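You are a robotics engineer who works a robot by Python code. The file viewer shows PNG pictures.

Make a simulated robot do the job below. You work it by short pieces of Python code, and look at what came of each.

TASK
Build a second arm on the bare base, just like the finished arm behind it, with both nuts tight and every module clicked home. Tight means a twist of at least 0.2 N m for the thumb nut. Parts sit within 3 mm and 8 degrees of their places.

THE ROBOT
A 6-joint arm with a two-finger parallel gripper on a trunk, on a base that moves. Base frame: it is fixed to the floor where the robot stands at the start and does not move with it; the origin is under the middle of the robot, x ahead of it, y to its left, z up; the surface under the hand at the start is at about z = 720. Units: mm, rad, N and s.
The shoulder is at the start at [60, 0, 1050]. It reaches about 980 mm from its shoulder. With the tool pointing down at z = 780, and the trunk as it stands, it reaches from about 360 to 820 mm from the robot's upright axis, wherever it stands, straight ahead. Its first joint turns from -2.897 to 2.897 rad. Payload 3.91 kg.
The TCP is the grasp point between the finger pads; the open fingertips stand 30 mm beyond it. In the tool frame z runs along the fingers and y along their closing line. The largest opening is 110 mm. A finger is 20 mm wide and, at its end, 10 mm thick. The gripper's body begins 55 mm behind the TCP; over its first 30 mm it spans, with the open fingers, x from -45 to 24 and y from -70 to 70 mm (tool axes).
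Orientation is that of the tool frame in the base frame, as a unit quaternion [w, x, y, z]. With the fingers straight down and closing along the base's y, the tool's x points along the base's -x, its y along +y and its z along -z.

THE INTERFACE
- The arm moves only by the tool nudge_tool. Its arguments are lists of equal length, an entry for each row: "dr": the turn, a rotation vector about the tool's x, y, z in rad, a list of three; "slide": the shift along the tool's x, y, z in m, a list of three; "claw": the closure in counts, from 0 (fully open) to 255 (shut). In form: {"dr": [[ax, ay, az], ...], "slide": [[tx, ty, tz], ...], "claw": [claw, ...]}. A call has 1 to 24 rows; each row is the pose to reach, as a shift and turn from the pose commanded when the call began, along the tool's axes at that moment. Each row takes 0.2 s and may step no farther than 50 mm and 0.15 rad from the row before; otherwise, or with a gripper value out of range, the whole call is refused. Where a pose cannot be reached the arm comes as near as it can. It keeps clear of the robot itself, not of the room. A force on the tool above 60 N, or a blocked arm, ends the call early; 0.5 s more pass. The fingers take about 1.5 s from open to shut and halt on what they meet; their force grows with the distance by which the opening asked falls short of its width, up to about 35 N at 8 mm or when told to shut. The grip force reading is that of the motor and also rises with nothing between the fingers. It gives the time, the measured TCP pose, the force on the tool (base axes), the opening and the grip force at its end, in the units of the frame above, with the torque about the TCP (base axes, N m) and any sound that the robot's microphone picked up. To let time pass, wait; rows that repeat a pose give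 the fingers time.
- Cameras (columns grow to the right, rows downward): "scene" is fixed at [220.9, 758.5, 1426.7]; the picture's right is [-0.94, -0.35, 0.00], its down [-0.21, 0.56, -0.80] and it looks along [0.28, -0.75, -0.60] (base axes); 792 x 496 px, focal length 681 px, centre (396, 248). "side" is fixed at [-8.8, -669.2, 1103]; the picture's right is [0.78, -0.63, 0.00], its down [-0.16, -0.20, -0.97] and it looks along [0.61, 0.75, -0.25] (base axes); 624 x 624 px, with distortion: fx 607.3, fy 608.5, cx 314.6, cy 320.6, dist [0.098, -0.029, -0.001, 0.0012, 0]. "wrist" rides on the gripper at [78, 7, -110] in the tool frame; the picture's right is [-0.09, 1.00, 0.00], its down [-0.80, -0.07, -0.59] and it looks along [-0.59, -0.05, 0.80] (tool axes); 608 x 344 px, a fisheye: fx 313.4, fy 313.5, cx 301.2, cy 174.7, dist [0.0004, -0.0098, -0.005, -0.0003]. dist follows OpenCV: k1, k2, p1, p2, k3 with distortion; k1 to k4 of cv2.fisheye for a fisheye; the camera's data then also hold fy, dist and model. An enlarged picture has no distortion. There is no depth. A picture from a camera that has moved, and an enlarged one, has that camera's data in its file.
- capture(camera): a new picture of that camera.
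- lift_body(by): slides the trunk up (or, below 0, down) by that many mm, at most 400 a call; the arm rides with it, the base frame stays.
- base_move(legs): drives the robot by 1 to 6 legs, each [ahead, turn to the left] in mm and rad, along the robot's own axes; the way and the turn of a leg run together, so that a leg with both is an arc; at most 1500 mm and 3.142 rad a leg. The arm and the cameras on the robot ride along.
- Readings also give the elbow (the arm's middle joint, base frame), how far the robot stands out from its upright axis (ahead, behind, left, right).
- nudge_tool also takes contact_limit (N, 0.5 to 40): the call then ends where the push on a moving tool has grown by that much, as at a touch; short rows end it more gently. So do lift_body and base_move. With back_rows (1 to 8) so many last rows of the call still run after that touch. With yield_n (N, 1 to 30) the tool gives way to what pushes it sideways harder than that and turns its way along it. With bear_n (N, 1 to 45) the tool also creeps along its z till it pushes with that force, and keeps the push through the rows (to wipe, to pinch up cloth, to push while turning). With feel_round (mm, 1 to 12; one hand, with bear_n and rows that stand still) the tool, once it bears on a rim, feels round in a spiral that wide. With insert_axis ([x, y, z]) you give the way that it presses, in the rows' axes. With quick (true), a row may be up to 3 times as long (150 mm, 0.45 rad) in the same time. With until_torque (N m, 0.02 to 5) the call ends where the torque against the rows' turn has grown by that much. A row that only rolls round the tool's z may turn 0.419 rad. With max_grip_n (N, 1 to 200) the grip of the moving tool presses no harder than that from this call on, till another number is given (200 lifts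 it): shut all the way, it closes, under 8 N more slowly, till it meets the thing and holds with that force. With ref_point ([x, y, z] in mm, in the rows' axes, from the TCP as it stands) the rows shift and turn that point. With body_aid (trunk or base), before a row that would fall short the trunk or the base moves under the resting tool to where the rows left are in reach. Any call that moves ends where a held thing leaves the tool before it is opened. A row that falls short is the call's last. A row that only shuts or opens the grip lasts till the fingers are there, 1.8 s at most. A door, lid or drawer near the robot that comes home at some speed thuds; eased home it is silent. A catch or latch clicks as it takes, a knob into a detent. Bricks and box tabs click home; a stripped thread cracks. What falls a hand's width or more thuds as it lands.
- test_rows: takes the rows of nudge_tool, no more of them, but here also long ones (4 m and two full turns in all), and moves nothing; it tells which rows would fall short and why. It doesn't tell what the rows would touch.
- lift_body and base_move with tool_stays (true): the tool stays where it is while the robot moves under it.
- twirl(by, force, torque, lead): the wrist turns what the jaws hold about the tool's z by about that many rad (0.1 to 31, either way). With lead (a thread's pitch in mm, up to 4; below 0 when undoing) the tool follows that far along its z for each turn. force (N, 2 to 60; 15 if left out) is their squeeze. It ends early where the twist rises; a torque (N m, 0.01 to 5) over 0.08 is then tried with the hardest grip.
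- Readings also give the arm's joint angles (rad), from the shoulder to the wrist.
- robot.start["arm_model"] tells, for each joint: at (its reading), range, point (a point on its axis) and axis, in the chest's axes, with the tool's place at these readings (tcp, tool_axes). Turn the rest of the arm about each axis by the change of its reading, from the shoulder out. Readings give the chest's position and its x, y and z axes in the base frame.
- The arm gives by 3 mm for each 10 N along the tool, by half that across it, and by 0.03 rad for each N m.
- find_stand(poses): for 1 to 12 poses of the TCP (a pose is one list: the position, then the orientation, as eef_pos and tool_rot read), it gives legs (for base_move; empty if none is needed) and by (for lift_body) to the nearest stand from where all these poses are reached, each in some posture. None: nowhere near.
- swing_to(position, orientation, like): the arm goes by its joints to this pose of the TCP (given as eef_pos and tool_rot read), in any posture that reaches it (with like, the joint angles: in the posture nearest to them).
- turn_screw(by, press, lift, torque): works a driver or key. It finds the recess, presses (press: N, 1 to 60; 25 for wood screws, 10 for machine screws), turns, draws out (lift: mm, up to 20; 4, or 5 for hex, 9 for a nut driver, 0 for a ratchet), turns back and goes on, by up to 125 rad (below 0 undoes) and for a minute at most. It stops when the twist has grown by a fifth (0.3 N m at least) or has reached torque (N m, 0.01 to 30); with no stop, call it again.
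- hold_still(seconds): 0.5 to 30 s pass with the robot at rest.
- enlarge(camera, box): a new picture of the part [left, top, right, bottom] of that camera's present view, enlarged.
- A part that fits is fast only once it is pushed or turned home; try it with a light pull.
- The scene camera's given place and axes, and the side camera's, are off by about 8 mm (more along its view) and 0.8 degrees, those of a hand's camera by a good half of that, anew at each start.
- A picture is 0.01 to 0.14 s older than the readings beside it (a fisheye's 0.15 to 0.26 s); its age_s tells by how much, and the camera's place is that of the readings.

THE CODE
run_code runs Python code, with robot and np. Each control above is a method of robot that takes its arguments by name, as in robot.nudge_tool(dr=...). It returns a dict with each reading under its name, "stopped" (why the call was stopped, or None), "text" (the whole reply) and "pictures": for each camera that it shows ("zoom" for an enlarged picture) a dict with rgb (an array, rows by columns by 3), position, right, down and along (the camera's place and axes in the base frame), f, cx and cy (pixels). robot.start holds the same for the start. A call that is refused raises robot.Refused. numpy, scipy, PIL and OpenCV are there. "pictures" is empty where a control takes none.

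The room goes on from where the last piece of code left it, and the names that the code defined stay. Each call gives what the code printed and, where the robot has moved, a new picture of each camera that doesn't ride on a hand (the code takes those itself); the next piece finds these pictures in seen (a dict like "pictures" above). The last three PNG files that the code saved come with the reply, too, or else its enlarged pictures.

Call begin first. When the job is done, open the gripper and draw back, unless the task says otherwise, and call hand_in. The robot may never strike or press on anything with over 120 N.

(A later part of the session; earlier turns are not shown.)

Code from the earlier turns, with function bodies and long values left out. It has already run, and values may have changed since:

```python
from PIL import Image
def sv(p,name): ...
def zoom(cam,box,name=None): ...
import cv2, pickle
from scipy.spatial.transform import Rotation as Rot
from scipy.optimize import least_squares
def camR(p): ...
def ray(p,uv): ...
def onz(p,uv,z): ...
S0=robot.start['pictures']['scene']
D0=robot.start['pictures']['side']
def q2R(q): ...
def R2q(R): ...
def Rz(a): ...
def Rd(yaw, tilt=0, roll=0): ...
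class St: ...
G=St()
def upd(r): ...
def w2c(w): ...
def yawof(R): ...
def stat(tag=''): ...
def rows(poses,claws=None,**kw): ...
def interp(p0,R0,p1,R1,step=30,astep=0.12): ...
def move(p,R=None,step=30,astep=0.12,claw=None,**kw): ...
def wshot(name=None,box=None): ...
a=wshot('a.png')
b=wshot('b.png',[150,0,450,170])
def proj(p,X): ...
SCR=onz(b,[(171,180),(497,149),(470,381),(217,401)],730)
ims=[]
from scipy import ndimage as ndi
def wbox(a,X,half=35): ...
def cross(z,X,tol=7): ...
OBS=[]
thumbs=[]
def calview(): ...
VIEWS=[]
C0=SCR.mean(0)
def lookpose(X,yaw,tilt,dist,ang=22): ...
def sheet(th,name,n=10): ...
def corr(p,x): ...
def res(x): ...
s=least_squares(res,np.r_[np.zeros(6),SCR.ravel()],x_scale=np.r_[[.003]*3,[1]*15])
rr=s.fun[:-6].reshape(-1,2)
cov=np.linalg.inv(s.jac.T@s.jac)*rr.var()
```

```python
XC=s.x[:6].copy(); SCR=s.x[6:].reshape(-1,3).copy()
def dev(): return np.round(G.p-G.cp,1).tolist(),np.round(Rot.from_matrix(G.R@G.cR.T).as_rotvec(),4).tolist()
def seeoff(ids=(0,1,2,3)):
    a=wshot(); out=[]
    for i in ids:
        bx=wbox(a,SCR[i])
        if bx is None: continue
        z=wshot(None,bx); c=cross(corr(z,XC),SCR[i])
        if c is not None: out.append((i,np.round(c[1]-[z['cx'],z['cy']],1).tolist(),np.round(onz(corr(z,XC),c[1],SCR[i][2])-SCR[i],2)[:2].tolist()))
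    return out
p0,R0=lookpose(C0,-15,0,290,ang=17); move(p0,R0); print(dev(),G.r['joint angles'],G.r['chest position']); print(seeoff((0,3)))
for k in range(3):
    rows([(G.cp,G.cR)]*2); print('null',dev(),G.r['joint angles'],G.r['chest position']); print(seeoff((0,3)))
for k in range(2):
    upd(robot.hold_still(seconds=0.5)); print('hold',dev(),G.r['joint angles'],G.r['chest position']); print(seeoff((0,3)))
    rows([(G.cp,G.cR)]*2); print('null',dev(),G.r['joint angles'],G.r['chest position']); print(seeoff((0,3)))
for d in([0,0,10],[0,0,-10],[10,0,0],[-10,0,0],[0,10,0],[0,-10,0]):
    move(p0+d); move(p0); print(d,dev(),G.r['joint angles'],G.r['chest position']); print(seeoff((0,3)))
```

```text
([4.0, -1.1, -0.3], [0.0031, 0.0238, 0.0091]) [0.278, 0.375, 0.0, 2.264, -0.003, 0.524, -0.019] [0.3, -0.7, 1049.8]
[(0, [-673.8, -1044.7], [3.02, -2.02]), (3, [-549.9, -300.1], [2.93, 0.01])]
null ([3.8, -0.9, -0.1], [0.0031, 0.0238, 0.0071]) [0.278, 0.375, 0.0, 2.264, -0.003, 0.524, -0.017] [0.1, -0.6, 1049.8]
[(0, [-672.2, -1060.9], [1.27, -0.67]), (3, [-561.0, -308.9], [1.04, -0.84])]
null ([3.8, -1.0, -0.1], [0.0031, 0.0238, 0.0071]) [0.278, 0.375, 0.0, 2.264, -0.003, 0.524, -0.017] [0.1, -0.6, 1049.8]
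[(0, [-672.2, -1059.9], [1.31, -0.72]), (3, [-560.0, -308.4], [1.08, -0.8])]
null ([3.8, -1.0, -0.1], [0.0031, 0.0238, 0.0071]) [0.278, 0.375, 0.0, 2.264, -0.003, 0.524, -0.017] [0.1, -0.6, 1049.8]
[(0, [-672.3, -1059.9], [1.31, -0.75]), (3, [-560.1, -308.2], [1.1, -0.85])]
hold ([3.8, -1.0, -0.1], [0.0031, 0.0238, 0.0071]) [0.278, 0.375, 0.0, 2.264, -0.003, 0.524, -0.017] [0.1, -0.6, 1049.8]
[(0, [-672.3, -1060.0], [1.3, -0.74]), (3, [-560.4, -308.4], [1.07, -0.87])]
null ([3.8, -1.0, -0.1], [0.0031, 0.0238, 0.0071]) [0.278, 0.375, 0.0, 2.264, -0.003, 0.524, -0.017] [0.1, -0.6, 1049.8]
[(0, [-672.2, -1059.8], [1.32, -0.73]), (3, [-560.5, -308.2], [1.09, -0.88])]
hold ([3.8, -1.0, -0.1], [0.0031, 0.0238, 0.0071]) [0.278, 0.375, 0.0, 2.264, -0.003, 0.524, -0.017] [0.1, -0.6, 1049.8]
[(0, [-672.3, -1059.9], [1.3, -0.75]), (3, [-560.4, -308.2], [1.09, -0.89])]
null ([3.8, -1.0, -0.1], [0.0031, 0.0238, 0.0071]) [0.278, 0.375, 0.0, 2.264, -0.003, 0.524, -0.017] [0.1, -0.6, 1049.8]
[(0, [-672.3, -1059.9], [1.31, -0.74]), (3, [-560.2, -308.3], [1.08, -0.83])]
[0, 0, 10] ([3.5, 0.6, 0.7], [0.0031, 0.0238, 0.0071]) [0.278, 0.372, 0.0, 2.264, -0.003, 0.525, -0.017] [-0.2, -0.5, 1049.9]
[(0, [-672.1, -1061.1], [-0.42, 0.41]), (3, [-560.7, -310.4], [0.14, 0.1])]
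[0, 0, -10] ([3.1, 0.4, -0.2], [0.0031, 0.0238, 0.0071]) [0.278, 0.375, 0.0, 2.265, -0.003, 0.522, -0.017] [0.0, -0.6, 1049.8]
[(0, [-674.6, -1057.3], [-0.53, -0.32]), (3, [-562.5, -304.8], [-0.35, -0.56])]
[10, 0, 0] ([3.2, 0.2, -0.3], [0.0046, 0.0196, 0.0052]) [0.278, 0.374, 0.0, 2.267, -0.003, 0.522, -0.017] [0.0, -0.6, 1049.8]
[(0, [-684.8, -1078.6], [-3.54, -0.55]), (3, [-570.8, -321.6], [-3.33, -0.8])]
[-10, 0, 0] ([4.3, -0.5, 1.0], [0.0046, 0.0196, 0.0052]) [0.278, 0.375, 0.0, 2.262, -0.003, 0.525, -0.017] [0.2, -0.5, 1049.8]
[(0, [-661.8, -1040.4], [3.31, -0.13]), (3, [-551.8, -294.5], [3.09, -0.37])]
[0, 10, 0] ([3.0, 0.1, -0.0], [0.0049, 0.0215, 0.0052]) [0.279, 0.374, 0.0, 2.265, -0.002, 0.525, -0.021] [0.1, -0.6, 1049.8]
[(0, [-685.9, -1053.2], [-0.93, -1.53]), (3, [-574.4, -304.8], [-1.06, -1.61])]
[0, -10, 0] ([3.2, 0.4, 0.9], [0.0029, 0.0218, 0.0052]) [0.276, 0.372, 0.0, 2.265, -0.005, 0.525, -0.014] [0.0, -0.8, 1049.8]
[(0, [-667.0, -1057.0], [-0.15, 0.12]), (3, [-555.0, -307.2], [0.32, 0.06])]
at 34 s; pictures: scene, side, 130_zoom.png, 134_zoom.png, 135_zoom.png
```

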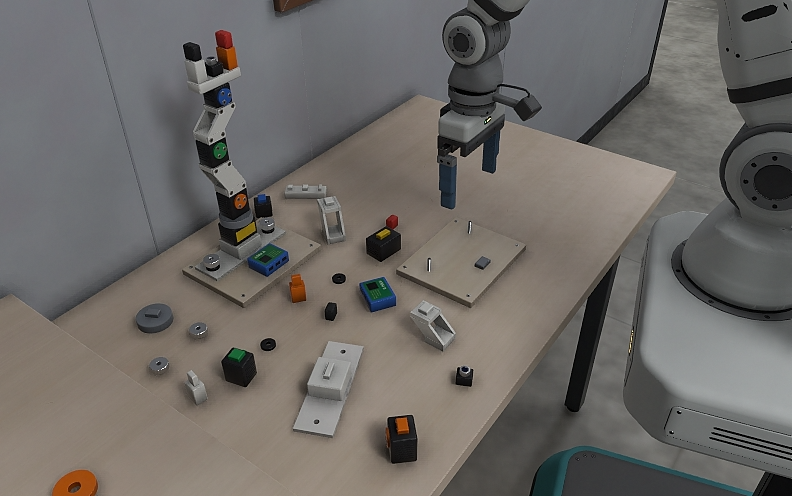

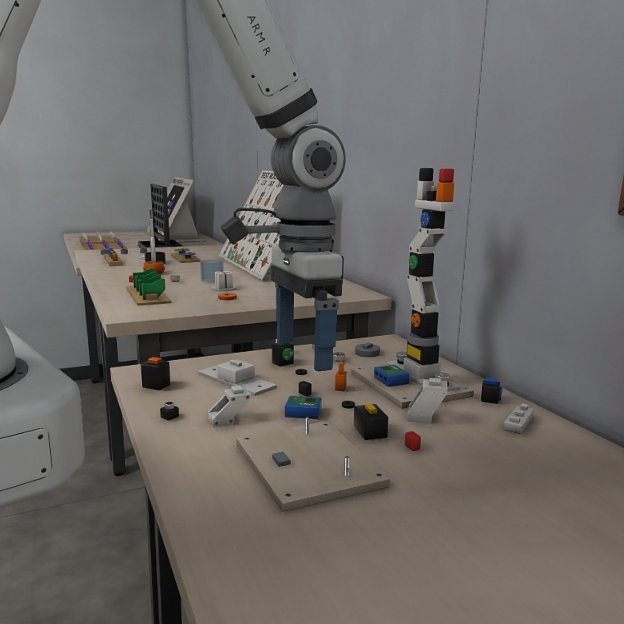

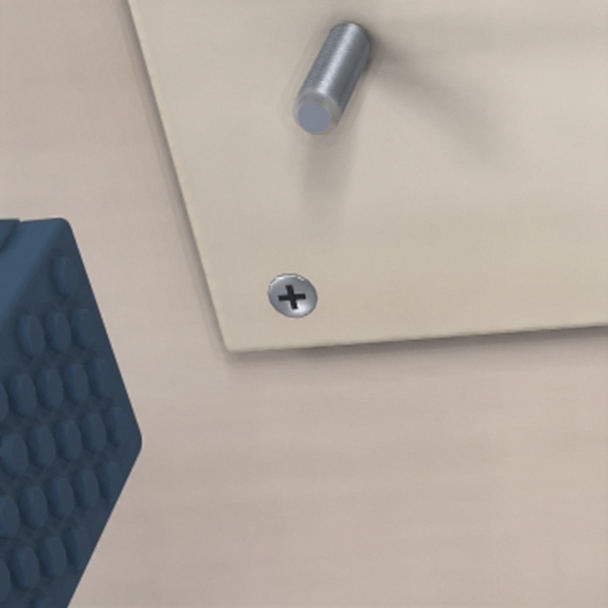

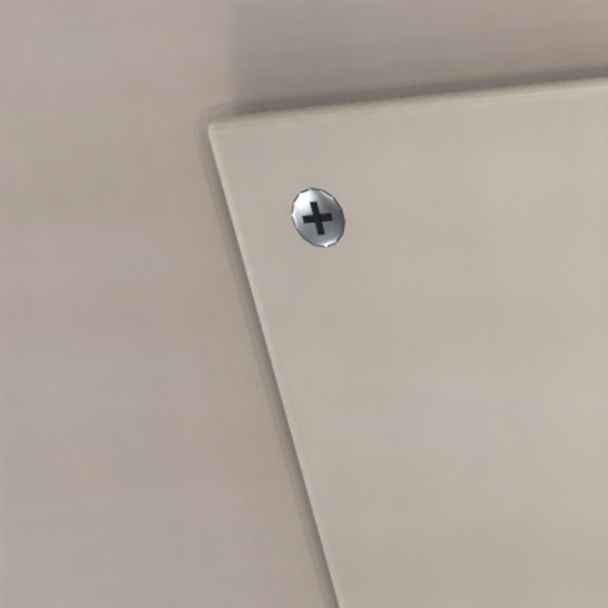

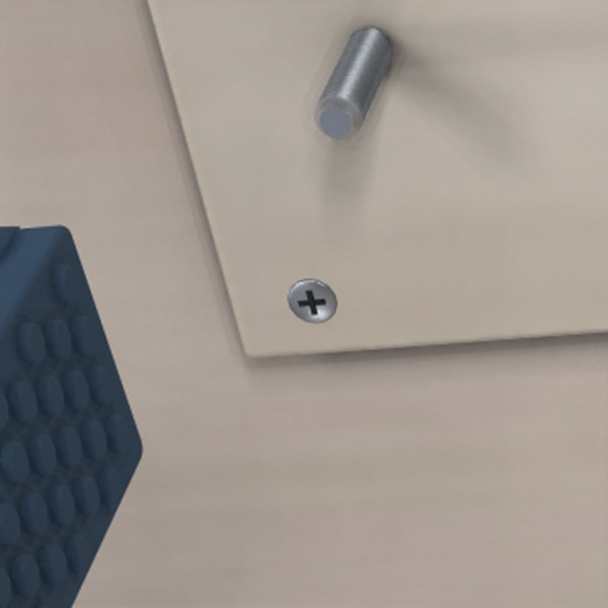

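```python
def settle(n=2,**kw): return rows([(G.cp,G.cR)]*n,**kw)
def rebase(k=1.0):
    G.cp=G.cp+k*(G.p-G.cp); G.cR=Rot.from_rotvec(k*Rot.from_matrix(G.R@G.cR.T).as_rotvec()).as_matrix()@G.cR
def goto(p,R=None,step=30,astep=0.12,claw=None,fix=True):
    p=np.array(p,float); R=G.cR.copy() if R is None else R
    r=move(p,R,step,astep,claw)
    if r['stopped']: return r
    if fix:
        e=np.linalg.norm(G.p-p); ea=np.linalg.norm(Rot.from_matrix(G.R@R.T).as_rotvec())
        if e>8 or ea>0.06: print('FAR OFF',e,ea,r['text']); return r
        if e>1.3 or ea>0.007:
            rebase(0.8); r=rows([(p,R)]*2)
    return settle(2)
def calview():
    a=wshot(); out=[]
    for i,X in enumerate(SCR):
        bx=wbox(corr(a,XC),X)
        if bx is None: continue
        z=wshot(None,bx); c=cross(corr(z,XC),X,4)
        if c is None: continue
        t=cv2.getRectSubPix(z['rgb'],(100,100),tuple(map(float,c[1]))).copy(); t[49:51,49:51]=(255,0,0); thumbs.append(t)
        o={k:v for k,v in z.items() if k!='rgb'}; OBS.append((len(VIEWS),i,o,c[1])); out.append((i,round(float(c[0]),1)))
    VIEWS.append((G.p.copy(),G.R.copy(),G.cp.copy(),G.cR.copy(),G.r['joint angles'])); print(G.p,dev(),out)
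rebase(); thumbs=[]
for yaw,tilt,dist,ang in[(-15,0,250,20),(-15,25,260,20),(-15,-20,270,20),(-60,-20,280,20),(-105,0,260,20),(-105,20,280,20),(-150,0,290,18),(-105,-20,280,18),(-15,0,330,25),(30,20,290,18),(75,0,260,20),(75,20,280,20),(75,-20,280,20),(120,0,290,18),(165,0,270,20),(75,0,330,18),(-15,0,270,18)]:
    p,R=lookpose(C0,yaw,tilt,dist,ang=ang)
    if p[2]<840: print('low',p); continue
    r=goto(p,R); calview()
sheet(thumbs,'a.png')
```

```text
, 0.073, 0.7637]) [(0, 3.1), (2, 3.1), (3, 2.4)]
FAR OFF 25.654138002982574 0.771912334228205 clock: 46.1
eef_pos: [468.0, -109.7, 879.6]
tool_rot: [-0.041, 0.798, 0.6, -0.028]
force: [0.6, -0.4, -0.3]
wrist_torque: [0.0, -0.01, -0.05]
width: 110.1
grip_force: 0.0
joint angles: [0.265, 0.492, 0.0, 2.121, 0.01, 0.628, 1.58]
elbow: [272.1, -57.6, 1384.0]
joints allow a turn about the tool's z of: [1.396, -4.538]
trunk travel left (down, up): [-475.0, 135.0]
robot x, y, heading: [4.1, 0.4, 0.005]
stands out: [543.0, 260.0, 263.0, 263.0]
chest position: [0.1, -0.8, 1049.8]
chest axes: [[1.0, 0.0, -0.0001], [0.0, 1.0, 0.0002], [0.0001, -0.0002, 1.0]]
[ 468.  -109.7  879.6] ([19.8, 1.6, -16.2], [0.0664, 0.0772, 0.7652]) [(0, 2.1), (3, 2.3)]
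FAR OFF 28.054823838404044 0.770231304312359 clock: 48.1
eef_pos: [431.4, -62.2, 862.2]
tool_rot: [0.101, 0.499, 0.855, -0.099]
force: [0.0, 0.4, 0.5]
wrist_torque: [-0.01, -0.01, 0.0]
width: 110.1
grip_force: 0.1
joint angles: [0.019, 0.431, 0.0, 2.382, -0.857, 0.365, 1.852]
elbow: [259.4, -5.3, 1400.6]
joints allow a turn about the tool's z of: [1.047, -4.887]
trunk travel left (down, up): [-475.0, 135.0]
robot x, y, heading: [4.1, 0.4, 0.005]
stands out: [498.0, 260.0, 263.0, 263.0]
chest position: [0.2, -0.5, 1049.9]
chest axes: [[1.0, 0.0, -0.0001], [0.0, 1.0, -0.0001], [0.0001, 0.0001, 1.0]]
[431.4 -62.2 862.2] ([-24.4, -7.4, -11.8], [0.0662, 0.0788, 0.7633]) [(0, 3.0), (2, 1.7), (3, 3.3)]
FAR OFF 60.19584364765624 0.769936943985812 clock: 51.5
eef_pos: [403.9, -144.6, 908.8]
tool_rot: [-0.043, -0.248, 0.968, 0.028]
force: [-0.5, -1.1, -0.8]
wrist_torque: [-0.04, 0.02, 0.0]
width: 110.1
grip_force: 0.0
joint angles: [0.393, 0.356, 0.0, 2.253, -0.014, 0.634, -0.883]
elbow: [218.8, -63.9, 1411.8]
joints allow a turn about the tool's z of: [3.84, -2.094]
trunk travel left (down, up): [-475.0, 135.0]
robot x, y, heading: [4.1, 0.4, 0.005]
stands out: [483.0, 260.0, 263.0, 263.0]
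chest position: [0.2, -0.6, 1049.8]
chest axes: [[1.0, 0.0, -0.0002], [0.0, 1.0, 0.0], [0.0002, 0.0, 1.0]]
[ 403.9 -144.6  908.8] ([25.8, -53.4, -10.3], [0.0684, 0.0799, 0.7627]) [(0, 1.4), (1, 0.7), (2, 0.4), (3, 0.9)]
FAR OFF 21.72073615012497 0.7702650094979958 clock: 53.5
eef_pos: [467.5, -73.4, 873.2]
tool_rot: [-0.17, -0.597, 0.781, -0.066]
force: [-0.5, 0.3, 0.4]
wrist_torque: [0.0, 0.0, 0.0]
width: 110.1
grip_force: 0.1
joint angles: [0.026, 0.539, 0.0, 2.112, -0.478, 0.738, -0.935]
elbow: [299.5, -5.0, 1372.9]
joints allow a turn about the tool's z of: [3.84, -1.92]
trunk travel left (down, up): [-475.0, 135.0]
robot x, y, heading: [4.1, 0.4, 0.005]
stands out: [563.0, 260.0, 263.0, 263.0]
chest position: [0.1, -0.7, 1049.9]
chest axes: [[1.0, 0.0, -0.0001], [0.0, 1.0, 0.0001], [0.0001, -0.0001, 1.0]]
[467.5 -73.4 873.2] ([-5.7, 12.8, -16.6], [0.0597, 0.0835, 0.7634]) [(1, 2.5), (2, 1.3)]
FAR OFF 34.0242064486499 0.7757513348989565 clock: 55.6
eef_pos: [458.0, -131.4, 847.5]
tool_rot: [0.012, 0.861, -0.506, -0.047]
force: [-1.1, -0.4, 0.7]
wrist_torque: [0.02, 0.0, 0.01]
width: 110.1
grip_force: 0.0
joint angles: [0.316, 0.56, 0.0, 2.133, -0.005, 0.546, -2.389]
elbow: [292.4, -76.3, 1367.5]
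joints allow a turn about the tool's z of: [5.411, -0.524]
trunk travel left (down, up): [-475.0, 135.0]
robot x, y, heading: [4.1, 0.4, 0.005]
stands out: [533.0, 260.0, 263.0, 263.0]
chest position: [0.0, -0.5, 1049.9]
chest axes: [[1.0, 0.0, 0.0], [0.0, 1.0, -0.0002], [0.0, 0.0002, 1.0]]
[ 458.  -131.4  847.5] ([28.3, -8.6, -16.8], [0.0615, 0.0782, 0.7693]) [(0, 1.2), (1, 2.2)]
FAR OFF 18.431005338890028 0.7712793074676476 clock: 56.6
eef_pos: [437.9, -90.1, 866.8]
tool_rot: [0.101, 0.855, -0.498, 0.104]
force: [-0.4, 0.8, 0.1]
wrist_torque: [0.01, 0.01, -0.04]
width: 110.1
grip_force: 0.0
joint angles: [0.091, 0.429, 0.0, 2.361, -0.85, 0.363, -1.374]
elbow: [260.0, -20.9, 1398.0]
joints allow a turn about the tool's z of: [4.363, -1.571]
trunk travel left (down, up): [-475.0, 135.0]
robot x, y, heading: [4.1, 0.4, 0.005]
stands out: [504.0, 260.0, 263.0, 263.0]
chest position: [0.1, -1.1, 1049.8]
chest axes: [[1.0, 0.0, -0.0001], [0.0, 1.0, 0.0005], [0.0001, -0.0005, 1.0]]
[437.9 -90.1 866.8] ([-3.1, -12.5, -13.2], [0.0587, 0.0786, 0.765]) [(0, 3.0), (1, 3.8), (2, 3.0)]
FAR OFF 75.260081309675 0.7661373753502392 clock: 58.2
eef_pos: [486.0, -181.1, 846.4]
tool_rot: [-0.079, 0.837, -0.504, -0.196]
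force: [-0.2, -0.8, -0.3]
wrist_torque: [-0.01, 0.0, 0.0]
width: 110.1
grip_force: 0.1
joint angles: [0.482, 0.745, 0.0, 1.799, 0.213, 0.998, -2.693]
elbow: [323.5, -137.8, 1317.4]
joints allow a turn about the tool's z of: [5.585, -0.175]
trunk travel left (down, up): [-475.0, 135.0]
robot x, y, heading: [4.1, 0.4, 0.005]
stands out: [600.0, 260.0, 263.0, 315.0]
chest position: [0.0, -0.5, 1049.9]
chest axes: [[1.0, 0.0, 0.0], [0.0, 1.0, -0.0002], [0.0, 0.0002, 1.0]]
[ 486.  -181.1  846.4] ([72.1, -2.4, -21.4], [0.0654, 0.0753, 0.7596]) [(0, 3.7)]
FAR OFF 46.00211724083008 0.5906709686294395 clock: 59.7
eef_pos: [473.8, -139.2, 870.9]
tool_rot: [-0.014, 0.967, -0.239, -0.09]
force: [0.4, -0.9, 0.4]
wrist_torque: [0.0, 0.02, 0.01]
width: 110.1
grip_force: 0.0
joint angles: [0.332, 0.567, 0.0, 2.019, 0.019, 0.737, -3.004]
elbow: [291.4, -80.4, 1366.7]
out of reach, approached as far as the arm can: row 7 (row 7: joint 6 at its end (1 is at the shoulder); short by 7.0 mm and 0.122 rad)
joints allow a turn about the tool's z of: [5.934, 0.0]
trunk travel left (down, up): [-475.0, 135.0]
robot x, y, heading: [4.1, 0.4, 0.005]
stands out: [585.0, 260.0, 263.0, 263.0]
chest position: [0.0, -0.4, 1049.8]
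chest axes: [[1.0, 0.0, 0.0], [0.0, 1.0, -0.0002], [0.0, 0.0002, 1.0]]
[ 473.8 -139.2  870.9] ([36.2, -13.7, -24.9], [0.1159, 0.1439, 0.561]) [(0, 1.0)]
FAR OFF 30.38785500657979 0.2631943038465007 clock: 60.3
eef_pos: [473.4, -137.7, 869.6]
tool_rot: [-0.007, 0.971, -0.222, -0.092]
force: [-0.4, -0.6, 0.3]
wrist_torque: [0.03, 0.02, -0.01]
width: 110.1
grip_force: 0.0
joint angles: [0.318, 0.569, 0.0, 2.019, -0.005, 0.735, -3.005]
elbow: [292.9, -78.1, 1366.2]
out of reach, approached as far as the arm can: row 1 (row 1: joint 6 at its end (1 is at the shoulder); short by 2.0 mm and 0.07 rad)
joints allow a turn about the tool's z of: [5.934, 0.0]
trunk travel left (down, up): [-475.0, 135.0]
robot x, y, heading: [4.1, 0.4, 0.005]
stands out: [588.0, 260.0, 263.0, 263.0]
chest position: [0.0, -0.8, 1049.9]
chest axes: [[1.0, 0.0, 0.0], [0.0, 1.0, 0.0002], [0.0, -0.0002, 1.0]]
[ 473.4 -137.7  869.6] ([24.7, -17.2, -4.1], [0.038, 0.1811, -0.1872]) [(0, 0.5), (2, 1.2)]
FAR OFF 38.131589247019356 0.2588541711938604 clock: 63.6
eef_pos: [458.9, -149.0, 931.8]
tool_rot: [-0.059, -0.53, 0.844, 0.067]
force: [-0.4, -1.0, -0.8]
wrist_torque: [-0.03, -0.01, 0.02]
width: 110.1
grip_force: 0.0
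joint angles: [0.353, 0.428, 0.0, 2.035, -0.014, 0.86, -1.464]
elbow: [246.7, -69.4, 1397.8]
joints allow a turn about the tool's z of: [4.363, -1.396]
trunk travel left (down, up): [-475.0, 135.0]
robot x, y, heading: [4.1, 0.4, 0.005]
stands out: [551.0, 260.0, 263.0, 263.0]
chest position: [0.5, -0.8, 1049.8]
chest axes: [[1.0, 0.0, -0.0005], [0.0, 1.0, 0.0002], [0.0005, -0.0002, 1.0]]
[ 458.9 -149.   931.8] ([35.3, -14.3, -2.0], [0.0346, 0.1756, -0.187]) [(1, 2.2), (2, 3.3), (3, 3.9)]
FAR OFF 31.811263729902446 0.2589607791338802 clock: 66.8
eef_pos: [460.8, -120.5, 875.7]
tool_rot: [-0.089, 0.222, 0.971, 0.006]
force: [-0.1, 0.0, -0.3]
wrist_torque: [0.01, 0.0, 0.01]
width: 110.1
grip_force: 0.1
joint angles: [0.293, 0.529, 0.0, 2.079, 0.002, 0.716, 0.157]
elbow: [283.0, -68.0, 1377.7]
joints allow a turn about the tool's z of: [2.793, -3.142]
trunk travel left (down, up): [-475.0, 135.0]
robot x, y, heading: [4.1, 0.4, 0.005]
stands out: [552.0, 260.0, 263.0, 263.0]
chest position: [0.1, -0.5, 1049.9]
chest axes: [[1.0, 0.0, 0.0], [0.0, 1.0, -0.0001], [0.0, 0.0001, 1.0]]
[ 460.8 -120.5  875.7] ([29.2, -12.5, -1.1], [0.0352, 0.1754, -0.1872]) [(0, 2.9), (2, 3.4), (3, 2.3)]
at 67 s; pictures: scene, side, a.png
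```

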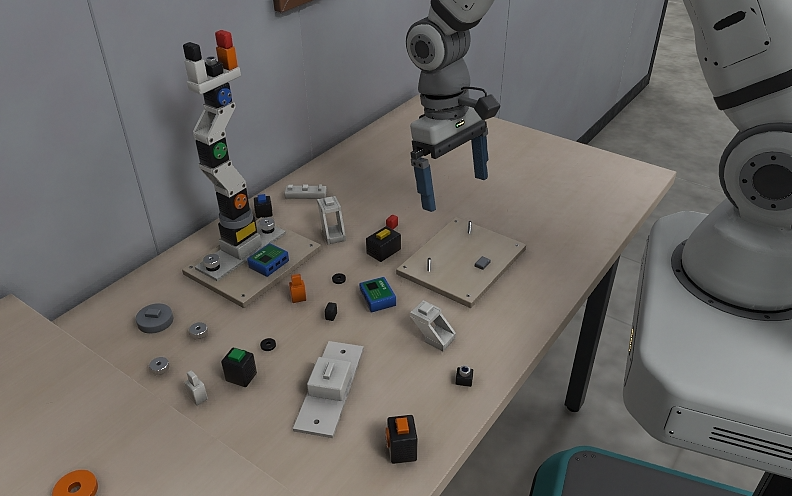

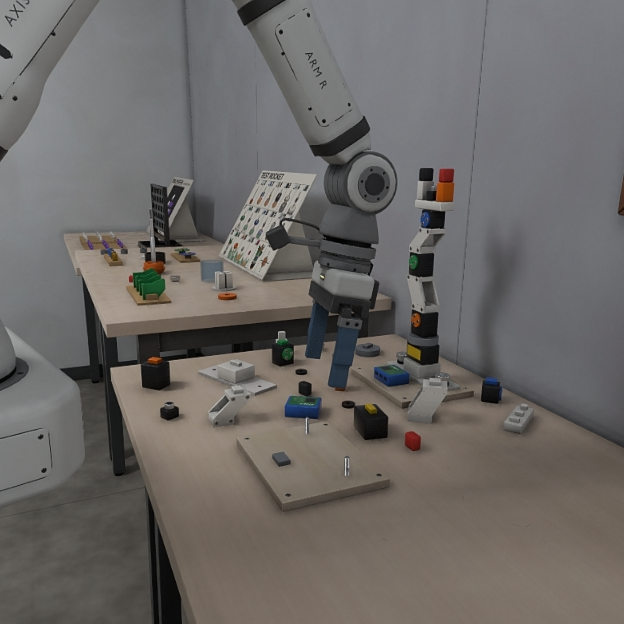

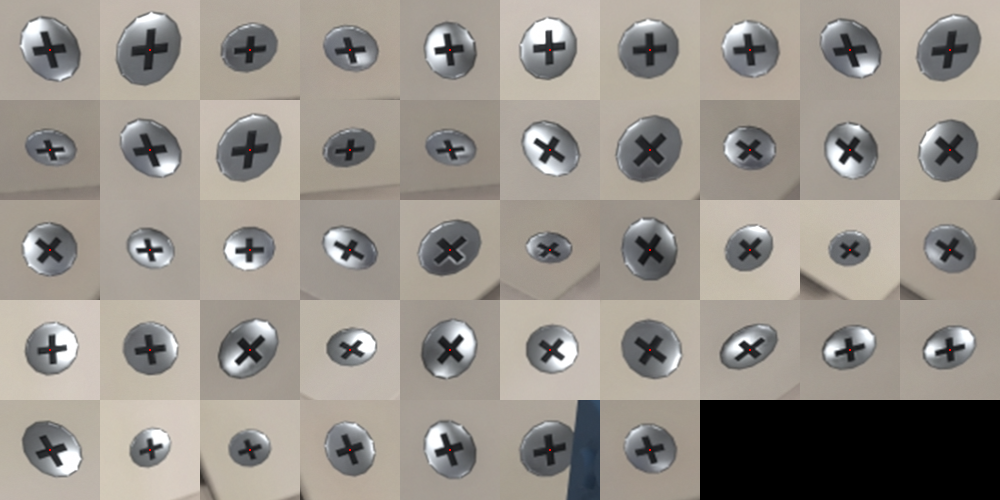

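```python
class Abort(Exception): pass
def rows(poses,claws=None,**kw):
    dr=[];sl=[]
    for p,R in poses:
        dr.append(Rot.from_matrix(G.cR.T@R).as_rotvec().tolist()); sl.append((G.cR.T@(np.array(p)-G.cp)/1000).tolist())
    if claws is None: claws=[G.claw]*len(poses)
    r=robot.nudge_tool(dr=dr,slide=sl,claw=[int(c) for c in claws],**kw); upd(r); G.claw=claws[-1]
    if r['stopped'] or any(k in kw for k in('bear_n','yield_n')): G.cp=G.p.copy(); G.cR=G.R.copy()
    else:
        G.cp=np.array(poses[-1][0],float); G.cR=poses[-1][1].copy()
        e=np.linalg.norm(G.p-G.cp); ea=np.linalg.norm(Rot.from_matrix(G.R@G.cR.T).as_rotvec())
        if 'out of reach' in r['text'] or e>12 or ea>0.07:
            rebase(); raise Abort('short %.1f %.3f\n'%(e,ea)+r['text'])
    return r
def goto(p,R=None,step=30,astep=0.12,claw=None,fix=True):
    p=np.array(p,float); R=G.cR.copy() if R is None else R
    r=move(p,R,step,astep,claw)
    if r['stopped']: raise Abort(r['text'])
    if fix:
        e=np.linalg.norm(G.p-p); ea=np.linalg.norm(Rot.from_matrix(G.R@R.T).as_rotvec())
        if e>1.3 or ea>0.007:
            rebase(0.8); r=rows([(p,R)]*2)
    return settle(2)
rebase(); goto([430,-120,900],Rd(-15)); print(dev())
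for v in VIEWS[8:14]: print(v[0],v[0]-v[2],np.round(Rot.from_matrix(v[1]@v[3].T).as_rotvec(),3).tolist(),v[4])
NV=len(VIEWS)
def res(x):
    P=x[6:18].reshape(-1,3); E=x[18:].reshape(-1,6); out=[]
    for v,i,o,uv in OBS:
        q=corr(o,x[:6]); Re=Rot.from_rotvec(E[v,:3]).as_matrix(); piv=VIEWS[v][0]-205*VIEWS[v][1][:,2]
        X=Re.T@(P[i]-piv-E[v,3:])+piv
        d=(X-q['position'])@q['along']; out+=list((proj(q,X)-uv)*d/o['f']/0.08)
    return np.r_[out,x[:3]/0.01,x[3:6]/5,(E[:,:3]/0.002).ravel(),(E[:,3:]/0.4).ravel()]
s=least_squares(res,np.r_[XC,SCR.ravel(),np.zeros(6*NV)],x_scale=np.r_[[.003]*3,[1]*15,([.002]*3+[.5]*3)*NV],max_nfev=15)
print(np.degrees(s.x[:3]),s.x[3:6]); print(s.x[6:18].reshape(-1,3)); rr=s.fun[:2*len(OBS)]*.08; print(rr.std())
E=s.x[18:].reshape(-1,6); print(E[:,:3].std(0)*1000,E[:,3:].std(0)); 
cov=np.linalg.inv(s.jac.T@s.jac); sd=np.sqrt(np.diag(cov)); print(np.degrees(sd[:3]),sd[3:18])
P=s.x[6:18].reshape(-1,3); print([np.linalg.norm(P[i]-P[(i+1)%4]) for i in range(4)])
```

```text
([0.8, 0.5, -1.3], [0.0045, 0.0034, 0.0012])
[ 429.6 -108.6  854.1] [ 0.25 -0.33 -0.82] [0.003, 0.004, -0.007] [0.286, 0.466, 0.0, 2.299, 0.003, 0.38, -0.024]
[ 482.2 -121.8  855.5] [ 0.23  0.16 -0.85] [-0.004, 0.001, 0.004] [0.276, 0.71, 0.0, 1.845, -0.014, 1.023, -0.007]
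[390.8 -97.  859.8] [14.5  -3.77 -0.34] [0.021, 0.098, -0.004] [0.284, 0.361, 0.0, 2.56, -0.058, -0.028, 0.038]
[392.2 -96.1 860.1] [-12.72 -44.9   -7.7 ] [0.062, 0.081, 0.763] [0.281, 0.361, 0.0, 2.559, -0.002, -0.028, 0.005]
[ 455.3 -108.5  849. ] [ 13.37  -5.06 -15.32] [0.063, 0.079, 0.763] [0.269, 0.543, 0.0, 2.166, 0.003, 0.532, 0.798]
[ 477.7 -148.2  861.3] [ 47.06   0.46 -18.66] [0.067, 0.073, 0.764] [0.433, 0.684, 0.0, 1.876, 0.239, 0.977, 0.473]
[ 0.07 -0.23  0.57] [ 1.98  3.83 -4.09]
[[ 361.37 -171.35  731.07]
 [ 403.35  -22.03  730.45]
 [ 517.18  -53.94  730.22]
 [ 475.23 -203.24  730.85]]
0.07703301796247157
[2.76 2.43 7.26] [0.36 0.49 0.49]
[0.06 0.11 0.13] [0.38 0.56 1.   0.34 0.34 0.66 0.34 0.35 0.65 0.34 0.35 0.67 0.33 0.33 0.69]
[np.float64(155.10991623955147), np.float64(118.22157659864462), np.float64(155.08604720060092), np.float64(118.24045738630481)]
at 69 s; pictures: scene, side
```

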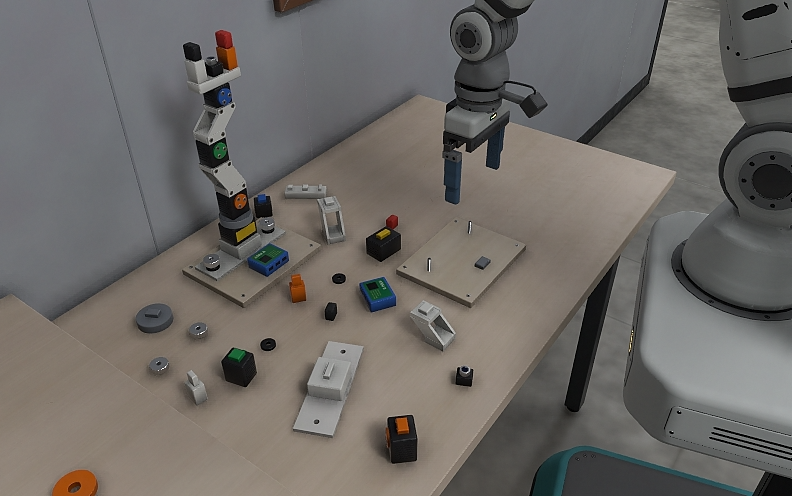

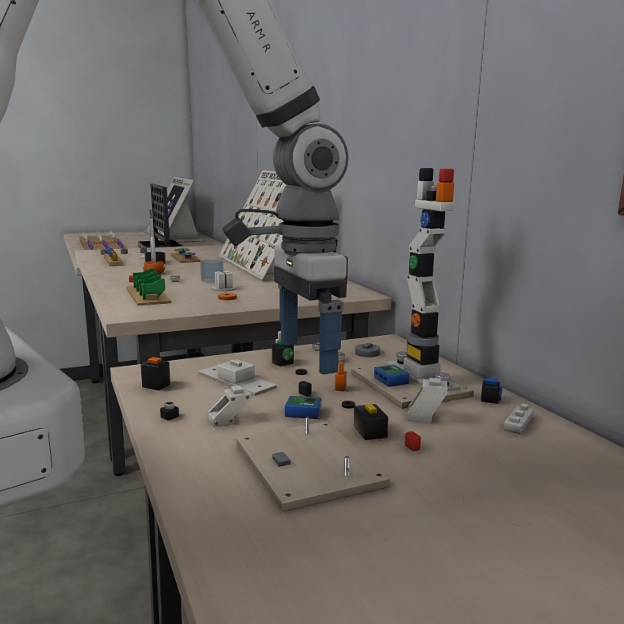

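```python
XC=s.x[:6].copy(); SCR=s.x[6:18].reshape(-1,3).copy()
OBS=[o for o in OBS if o[0]<10]; VIEWS=VIEWS[:10]; thumbs=[]
def wristD(p,R):
    w=np.array(p)-205*R[:,2]; return np.linalg.norm(w-np.array(G.r['chest position'])-[60,0,0])
for yaw,tilt,dist,ang in[(-15,-8,280,22),(-60,0,260,20),(-60,25,280,20),(-105,0,260,20),(-105,20,280,20),(-150,0,290,18),(-150,-20,290,18),(-105,-15,280,18),(-15,30,300,22),(30,20,290,18),(30,0,260,18),(75,0,260,20),(75,20,280,20),(75,-20,280,20),(120,0,290,18),(120,-20,290,18),(75,0,330,18),(-15,0,270,18)]:
    p,R=lookpose(C0,yaw,tilt,dist,ang=ang)
    if p[2]<840 or wristD(p,R)<365: print('skip',p,wristD(p,R)); continue
    r=goto(p,R); calview()
NV=len(VIEWS)
s=least_squares(res,np.r_[XC,SCR.ravel(),np.zeros(6*NV)],x_scale=np.r_[[.003]*3,[1]*15,([.002]*3+[.5]*3)*NV],max_nfev=15)
print(np.degrees(s.x[:3]),s.x[3:6]); print(s.x[6:18].reshape(-1,3)); rr=s.fun[:2*len(OBS)]*.08; print(rr.std())
E=s.x[18:].reshape(-1,6); print(E[:,:3].std(0)*1000,E[:,3:].std(0)); 
cov=np.linalg.inv(s.jac.T@s.jac); sd=np.sqrt(np.diag(cov)); print(np.degrees(sd[:3]),sd[3:18])
P=s.x[6:18].reshape(-1,3); print([np.linalg.norm(P[i]-P[(i+1)%4]) for i in range(4)])
for v,e in zip(VIEWS,E): print(round(yawof(v[1])),e[:3]*1000,e[3:])
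```

```text
skip [391.07 -96.78 874.41] 317.34274352831443
[ 434.4 -100.   863.9] ([1.1, 2.0, -0.4], [-0.0027, -0.0007, 0.0044]) [(0, 0.3), (2, 0.5), (3, 0.4)]
[ 462.4 -155.   875.3] ([-1.4, -1.9, -1.0], [-0.0009, 0.0048, -0.0038]) [(0, 1.5), (2, 1.6), (3, 1.4)]
[ 441.7 -103.8  865. ] ([-0.2, -0.4, 0.7], [-0.0028, 0.0004, -0.002]) [(0, 0.8), (3, 0.6)]
[ 430.7 -149.3  880.9] ([0.1, -0.6, 0.9], [-0.0044, 0.0043, -0.004]) [(0, 0.1), (1, 0.7), (3, 0.3)]
[ 449.  -112.2  896. ] ([0.8, -0.9, 0.2], [0.003, -0.0033, -0.0016]) [(0, 0.6), (1, 1.3), (3, 0.5)]
[496.4 -83.4 881.7] ([-0.3, -0.1, -0.1], [0.008, -0.0033, 0.0053]) [(0, 1.3), (1, 2.6), (3, 1.7)]
[453.6 -68.  878.1] ([1.1, -0.8, -0.7], [-0.0018, -0.0029, -0.001]) [(0, 2.3), (3, 2.1)]
[ 490.7 -121.9  892.8] ([1.1, 0.4, -0.0], [-0.002, 0.0033, 0.0048]) [(0, 1.4), (1, 1.7), (2, 1.7), (3, 1.2)]
[473.7 -84.4 891. ] ([0.5, 1.8, 1.2], [-0.0065, -0.0015, -0.003]) [(1, 1.6), (2, 1.1), (3, 1.3)]
[ 431.1 -110.5  869.5] ([-1.0, 0.8, 2.2], [0.0019, 0.0005, -0.0036]) [(1, 1.5), (2, 1.2), (3, 0.8)]
[ 430.3 -121.7  864.8] ([0.6, 1.1, 0.5], [0.0037, -0.0048, 0.0036]) [(1, 1.4), (2, 1.8)]
[440.2 -76.6 879.7] ([-0.8, 1.0, -0.3], [-0.0006, 0.0023, -0.0037]) [(1, 1.6), (2, 1.8), (3, 1.3)]
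[ 413.8 -179.4  867.2] ([-0.1, -0.7, -0.6], [0.0008, 0.0008, -0.0044]) [(1, 0.6), (2, 1.0), (3, 1.0)]
[ 438.3 -125.4  896.1] ([0.7, 0.1, 0.3], [-0.0003, -0.0045, -0.0018]) [(0, 0.2), (1, 0.3), (2, 0.6)]
[ 467.3 -174.1  881. ] ([1.7, -0.1, -0.8], [-0.0064, 0.0005, -0.0003]) [(0, 1.5), (1, 2.0), (2, 2.3)]
[ 423.2 -134.5  934.9] ([-0.4, 0.2, 1.1], [-0.0033, 0.0076, -0.0036]) [(1, 1.5), (2, 1.0), (3, 0.8)]
[ 431.3 -107.3  877.1] ([-0.3, 0.7, 0.3], [0.0017, -0.0022, 0.0012]) [(0, 1.0), (1, 0.9), (2, 0.7), (3, 0.3)]
[-0.19 -0.02  0.39] [ 0.98  3.35 -6.85]
[[ 360.96 -172.31  732.11]
 [ 402.08  -22.22  732.17]
 [ 516.52  -53.53  732.12]
 [ 475.52 -203.73  731.91]]
0.03304786419079141
[1.13 1.37 0.95] [0.21 0.21 0.5 ]
[0.04 0.09 0.11] [0.32 0.5  1.05 0.34 0.32 0.59 0.3  0.36 0.6  0.36 0.32 0.6  0.3  0.37 0.59]
[np.float64(155.62148322250567), np.float64(118.64144902555209), np.float64(155.69600279066884), np.float64(118.78165889627756)]
-15 [-0.63 -2.51  1.56] [ 0.45 -0.07  0.24]
-15 [-0.58  0.47 -0.52] [ 0.    0.02 -0.54]
-15 [ 0.57  2.17 -0.24] [-0.17  0.01  0.54]
-15 [-0.31 -0.68  1.  ] [ 0.34 -0.14 -0.28]
30 [-0.27  1.34  0.64] [-0.43 -0.16  0.49]
75 [-0.11  3.55  1.79] [-0.39  0.07 -0.32]
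-60 [-0.92  0.6  -0.04] [-0.01 -0.08  0.52]
-105 [ 0.58 -0.65 -0.01] [ 0.04  0.01 -0.24]
-15 [-2.8   0.13  0.24] [-0.01 -0.41 -0.18]
-15 [0.08 1.05 0.26] [-0.08 -0.1   0.47]
-60 [-1.1   0.63 -0.  ] [ 0.01 -0.28 -0.43]
-60 [-1.08 -2.41  1.22] [ 0.36 -0.14  0.13]
-105 [-0.73  0.61 -2.29] [-0.25 -0.14 -0.39]
-105 [-0.29 -0.13  0.09] [ 0.03 -0.1   0.22]
-150 [ 0.22  0.61 -0.51] [-0.14 -0.02  0.23]
-150 [ 0.46  0.23 -0.47] [ 0.11  0.22 -0.57]
-105 [ 2.93 -1.59 -1.14] [ 0.05  0.28 -0.18]
-15 [ 0.46 -1.12  0.45] [ 0.21 -0.12  0.36]
30 [ 1.37 -0.68  0.  ] [ 0.09  0.12 -0.27]
30 [-0.63 -1.87 -0.24] [ 0.23 -0.05 -0.29]
75 [-1.97 -0.6  -0.1 ] [ 0.03 -0.27  0.17]
75 [-0.7  -1.22  0.93] [0.1  0.2  1.05]
75 [ 0.96  1.82 -1.12] [-0.22  0.52 -0.83]
120 [-0.28  1.22  0.68] [-0.16 -0.14  0.78]
120 [-1.81  0.63 -0.12] [-0.18  0.42 -1.19]
75 [ 1.4  -0.18 -2.25] [0.1  0.09 0.05]
-15 [0.52 1.06 0.45] [-0.12  0.25  0.44]
at 116 s; pictures: scene, side, 346_zoom.png, 347_zoom.png, 348_zoom.png
```

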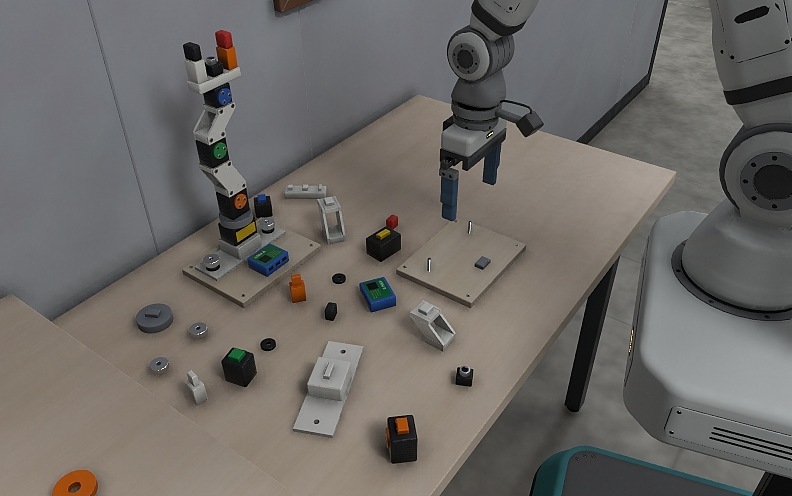

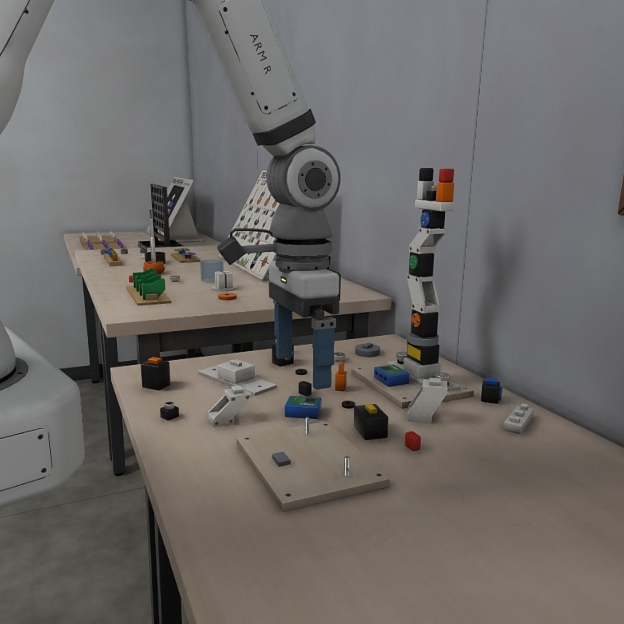

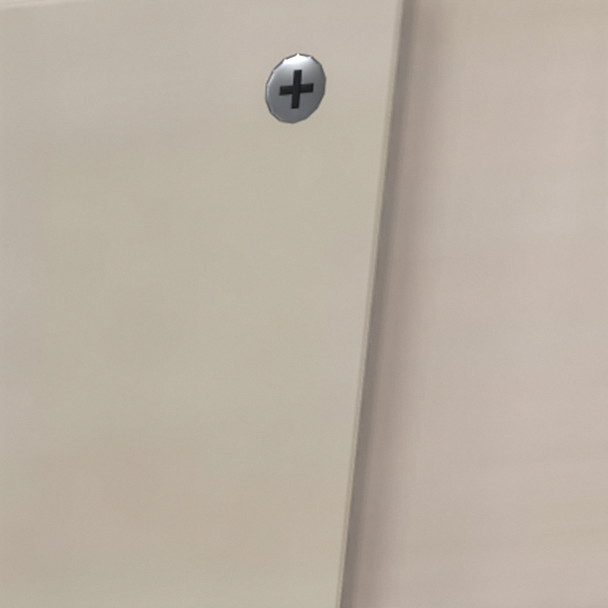

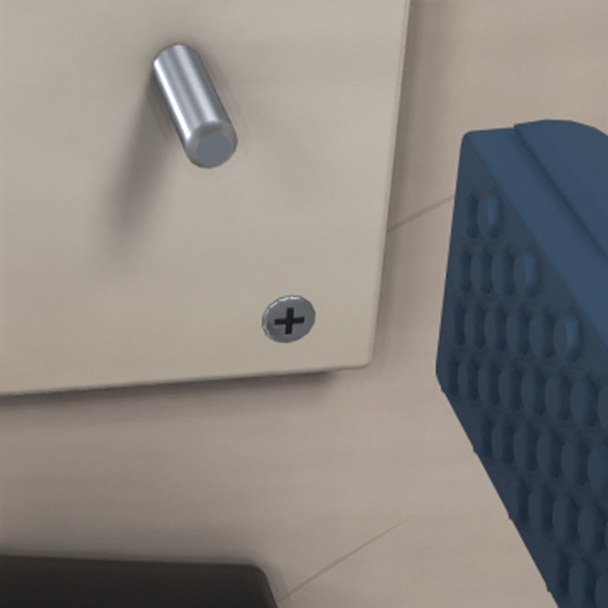

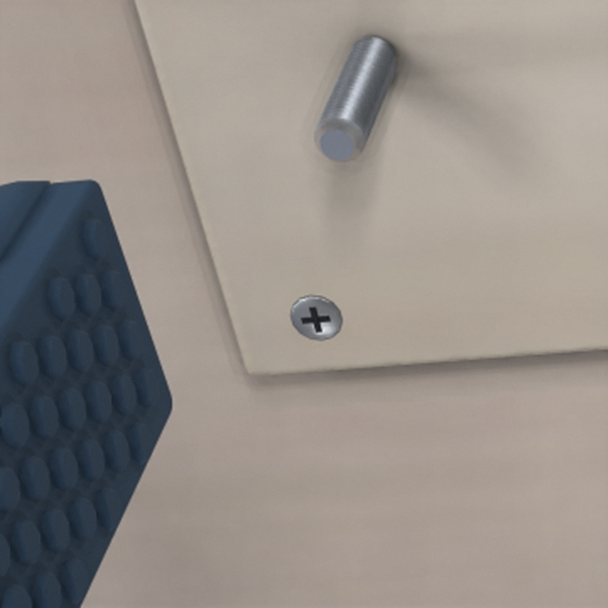

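```python
XC=s.x[:6].copy(); SCR=s.x[6:18].reshape(-1,3).copy()
_w=wshot(); RC_nom=G.R.T@camR(_w); PC_nom=G.R.T@(np.array(_w['position'])-G.p); print(RC_nom.round(4).tolist(),PC_nom)
def wc(name=None,box=None): return corr(wshot(name,box),XC)
def mark(p,X,col=(255,0,0),img=None,r=3):
    img=p['rgb'].copy() if img is None else img
    for uv in np.atleast_2d(proj(p,X)):
        cv2.drawMarker(img,(int(round(uv[0])),int(round(uv[1]))),col,cv2.MARKER_CROSS,2*r+1,1)
    return img
def grip(w,n=1,**kw):
    r=rows([(G.cp,G.cR)]*n,[w2c(w)]*n,**kw); return settle(2)
def fingerpts(w): return np.array([G.p+G.R@[sx*10,sy*w/2,30] for sy in(-1,1) for sx in(-1,1)])
ims=[]
a=wc(); z=wc(None,[160,100,230,170]); ims.append(mark(z,fingerpts(G.r['width']))); z=wc(None,[375,85,445,155]); ims.append(mark(z,fingerpts(G.r['width'])))
Image.fromarray(np.hstack(ims)).save('a.png'); ims=[]
grip(20); stat(); z=wc(None,[265,90,345,170]); ims.append(mark(z,fingerpts(G.r['width'])))
grip(0); stat(); z=wc(None,[265,90,345,170]); ims.append(mark(z,fingerpts(G.r['width'])))
Image.fromarray(np.hstack(ims)).save('b.png')
z1=zoom('side',proj(D0,G.p).repeat(1).tolist()*2+np.array([-52,-60,52,44])); z2=zoom('scene',proj(S0,G.p).tolist()*2+np.array([-66,-45,66,38]))
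Image.fromarray(np.hstack([z1['rgb'][:496],z2['rgb']])).save('c.png')
```

```text
[[-0.0868, -0.8009, -0.5926], [0.9962, -0.0688, -0.053], [0.0016, -0.5949, 0.8038]] [  78.03    7.54 -109.82]
 p [ 431.7 -107.3  877.2] yaw -14.93 z [0.0, 0.002, -1.0] F [0.7, 0.2, -1.5] T [0.0, -0.03, 0.03] w 19.4 g 0.0 stop None {}
 p [ 431.5 -107.4  876.9] yaw -14.93 z [0.0, 0.002, -1.0] F [0.4, -0.1, 0.0] T [0.06, -0.01, -0.01] w 0.0 g 27.9 stop None {}
at 119 s; pictures: scene, side, a.png, b.png, c.png
```

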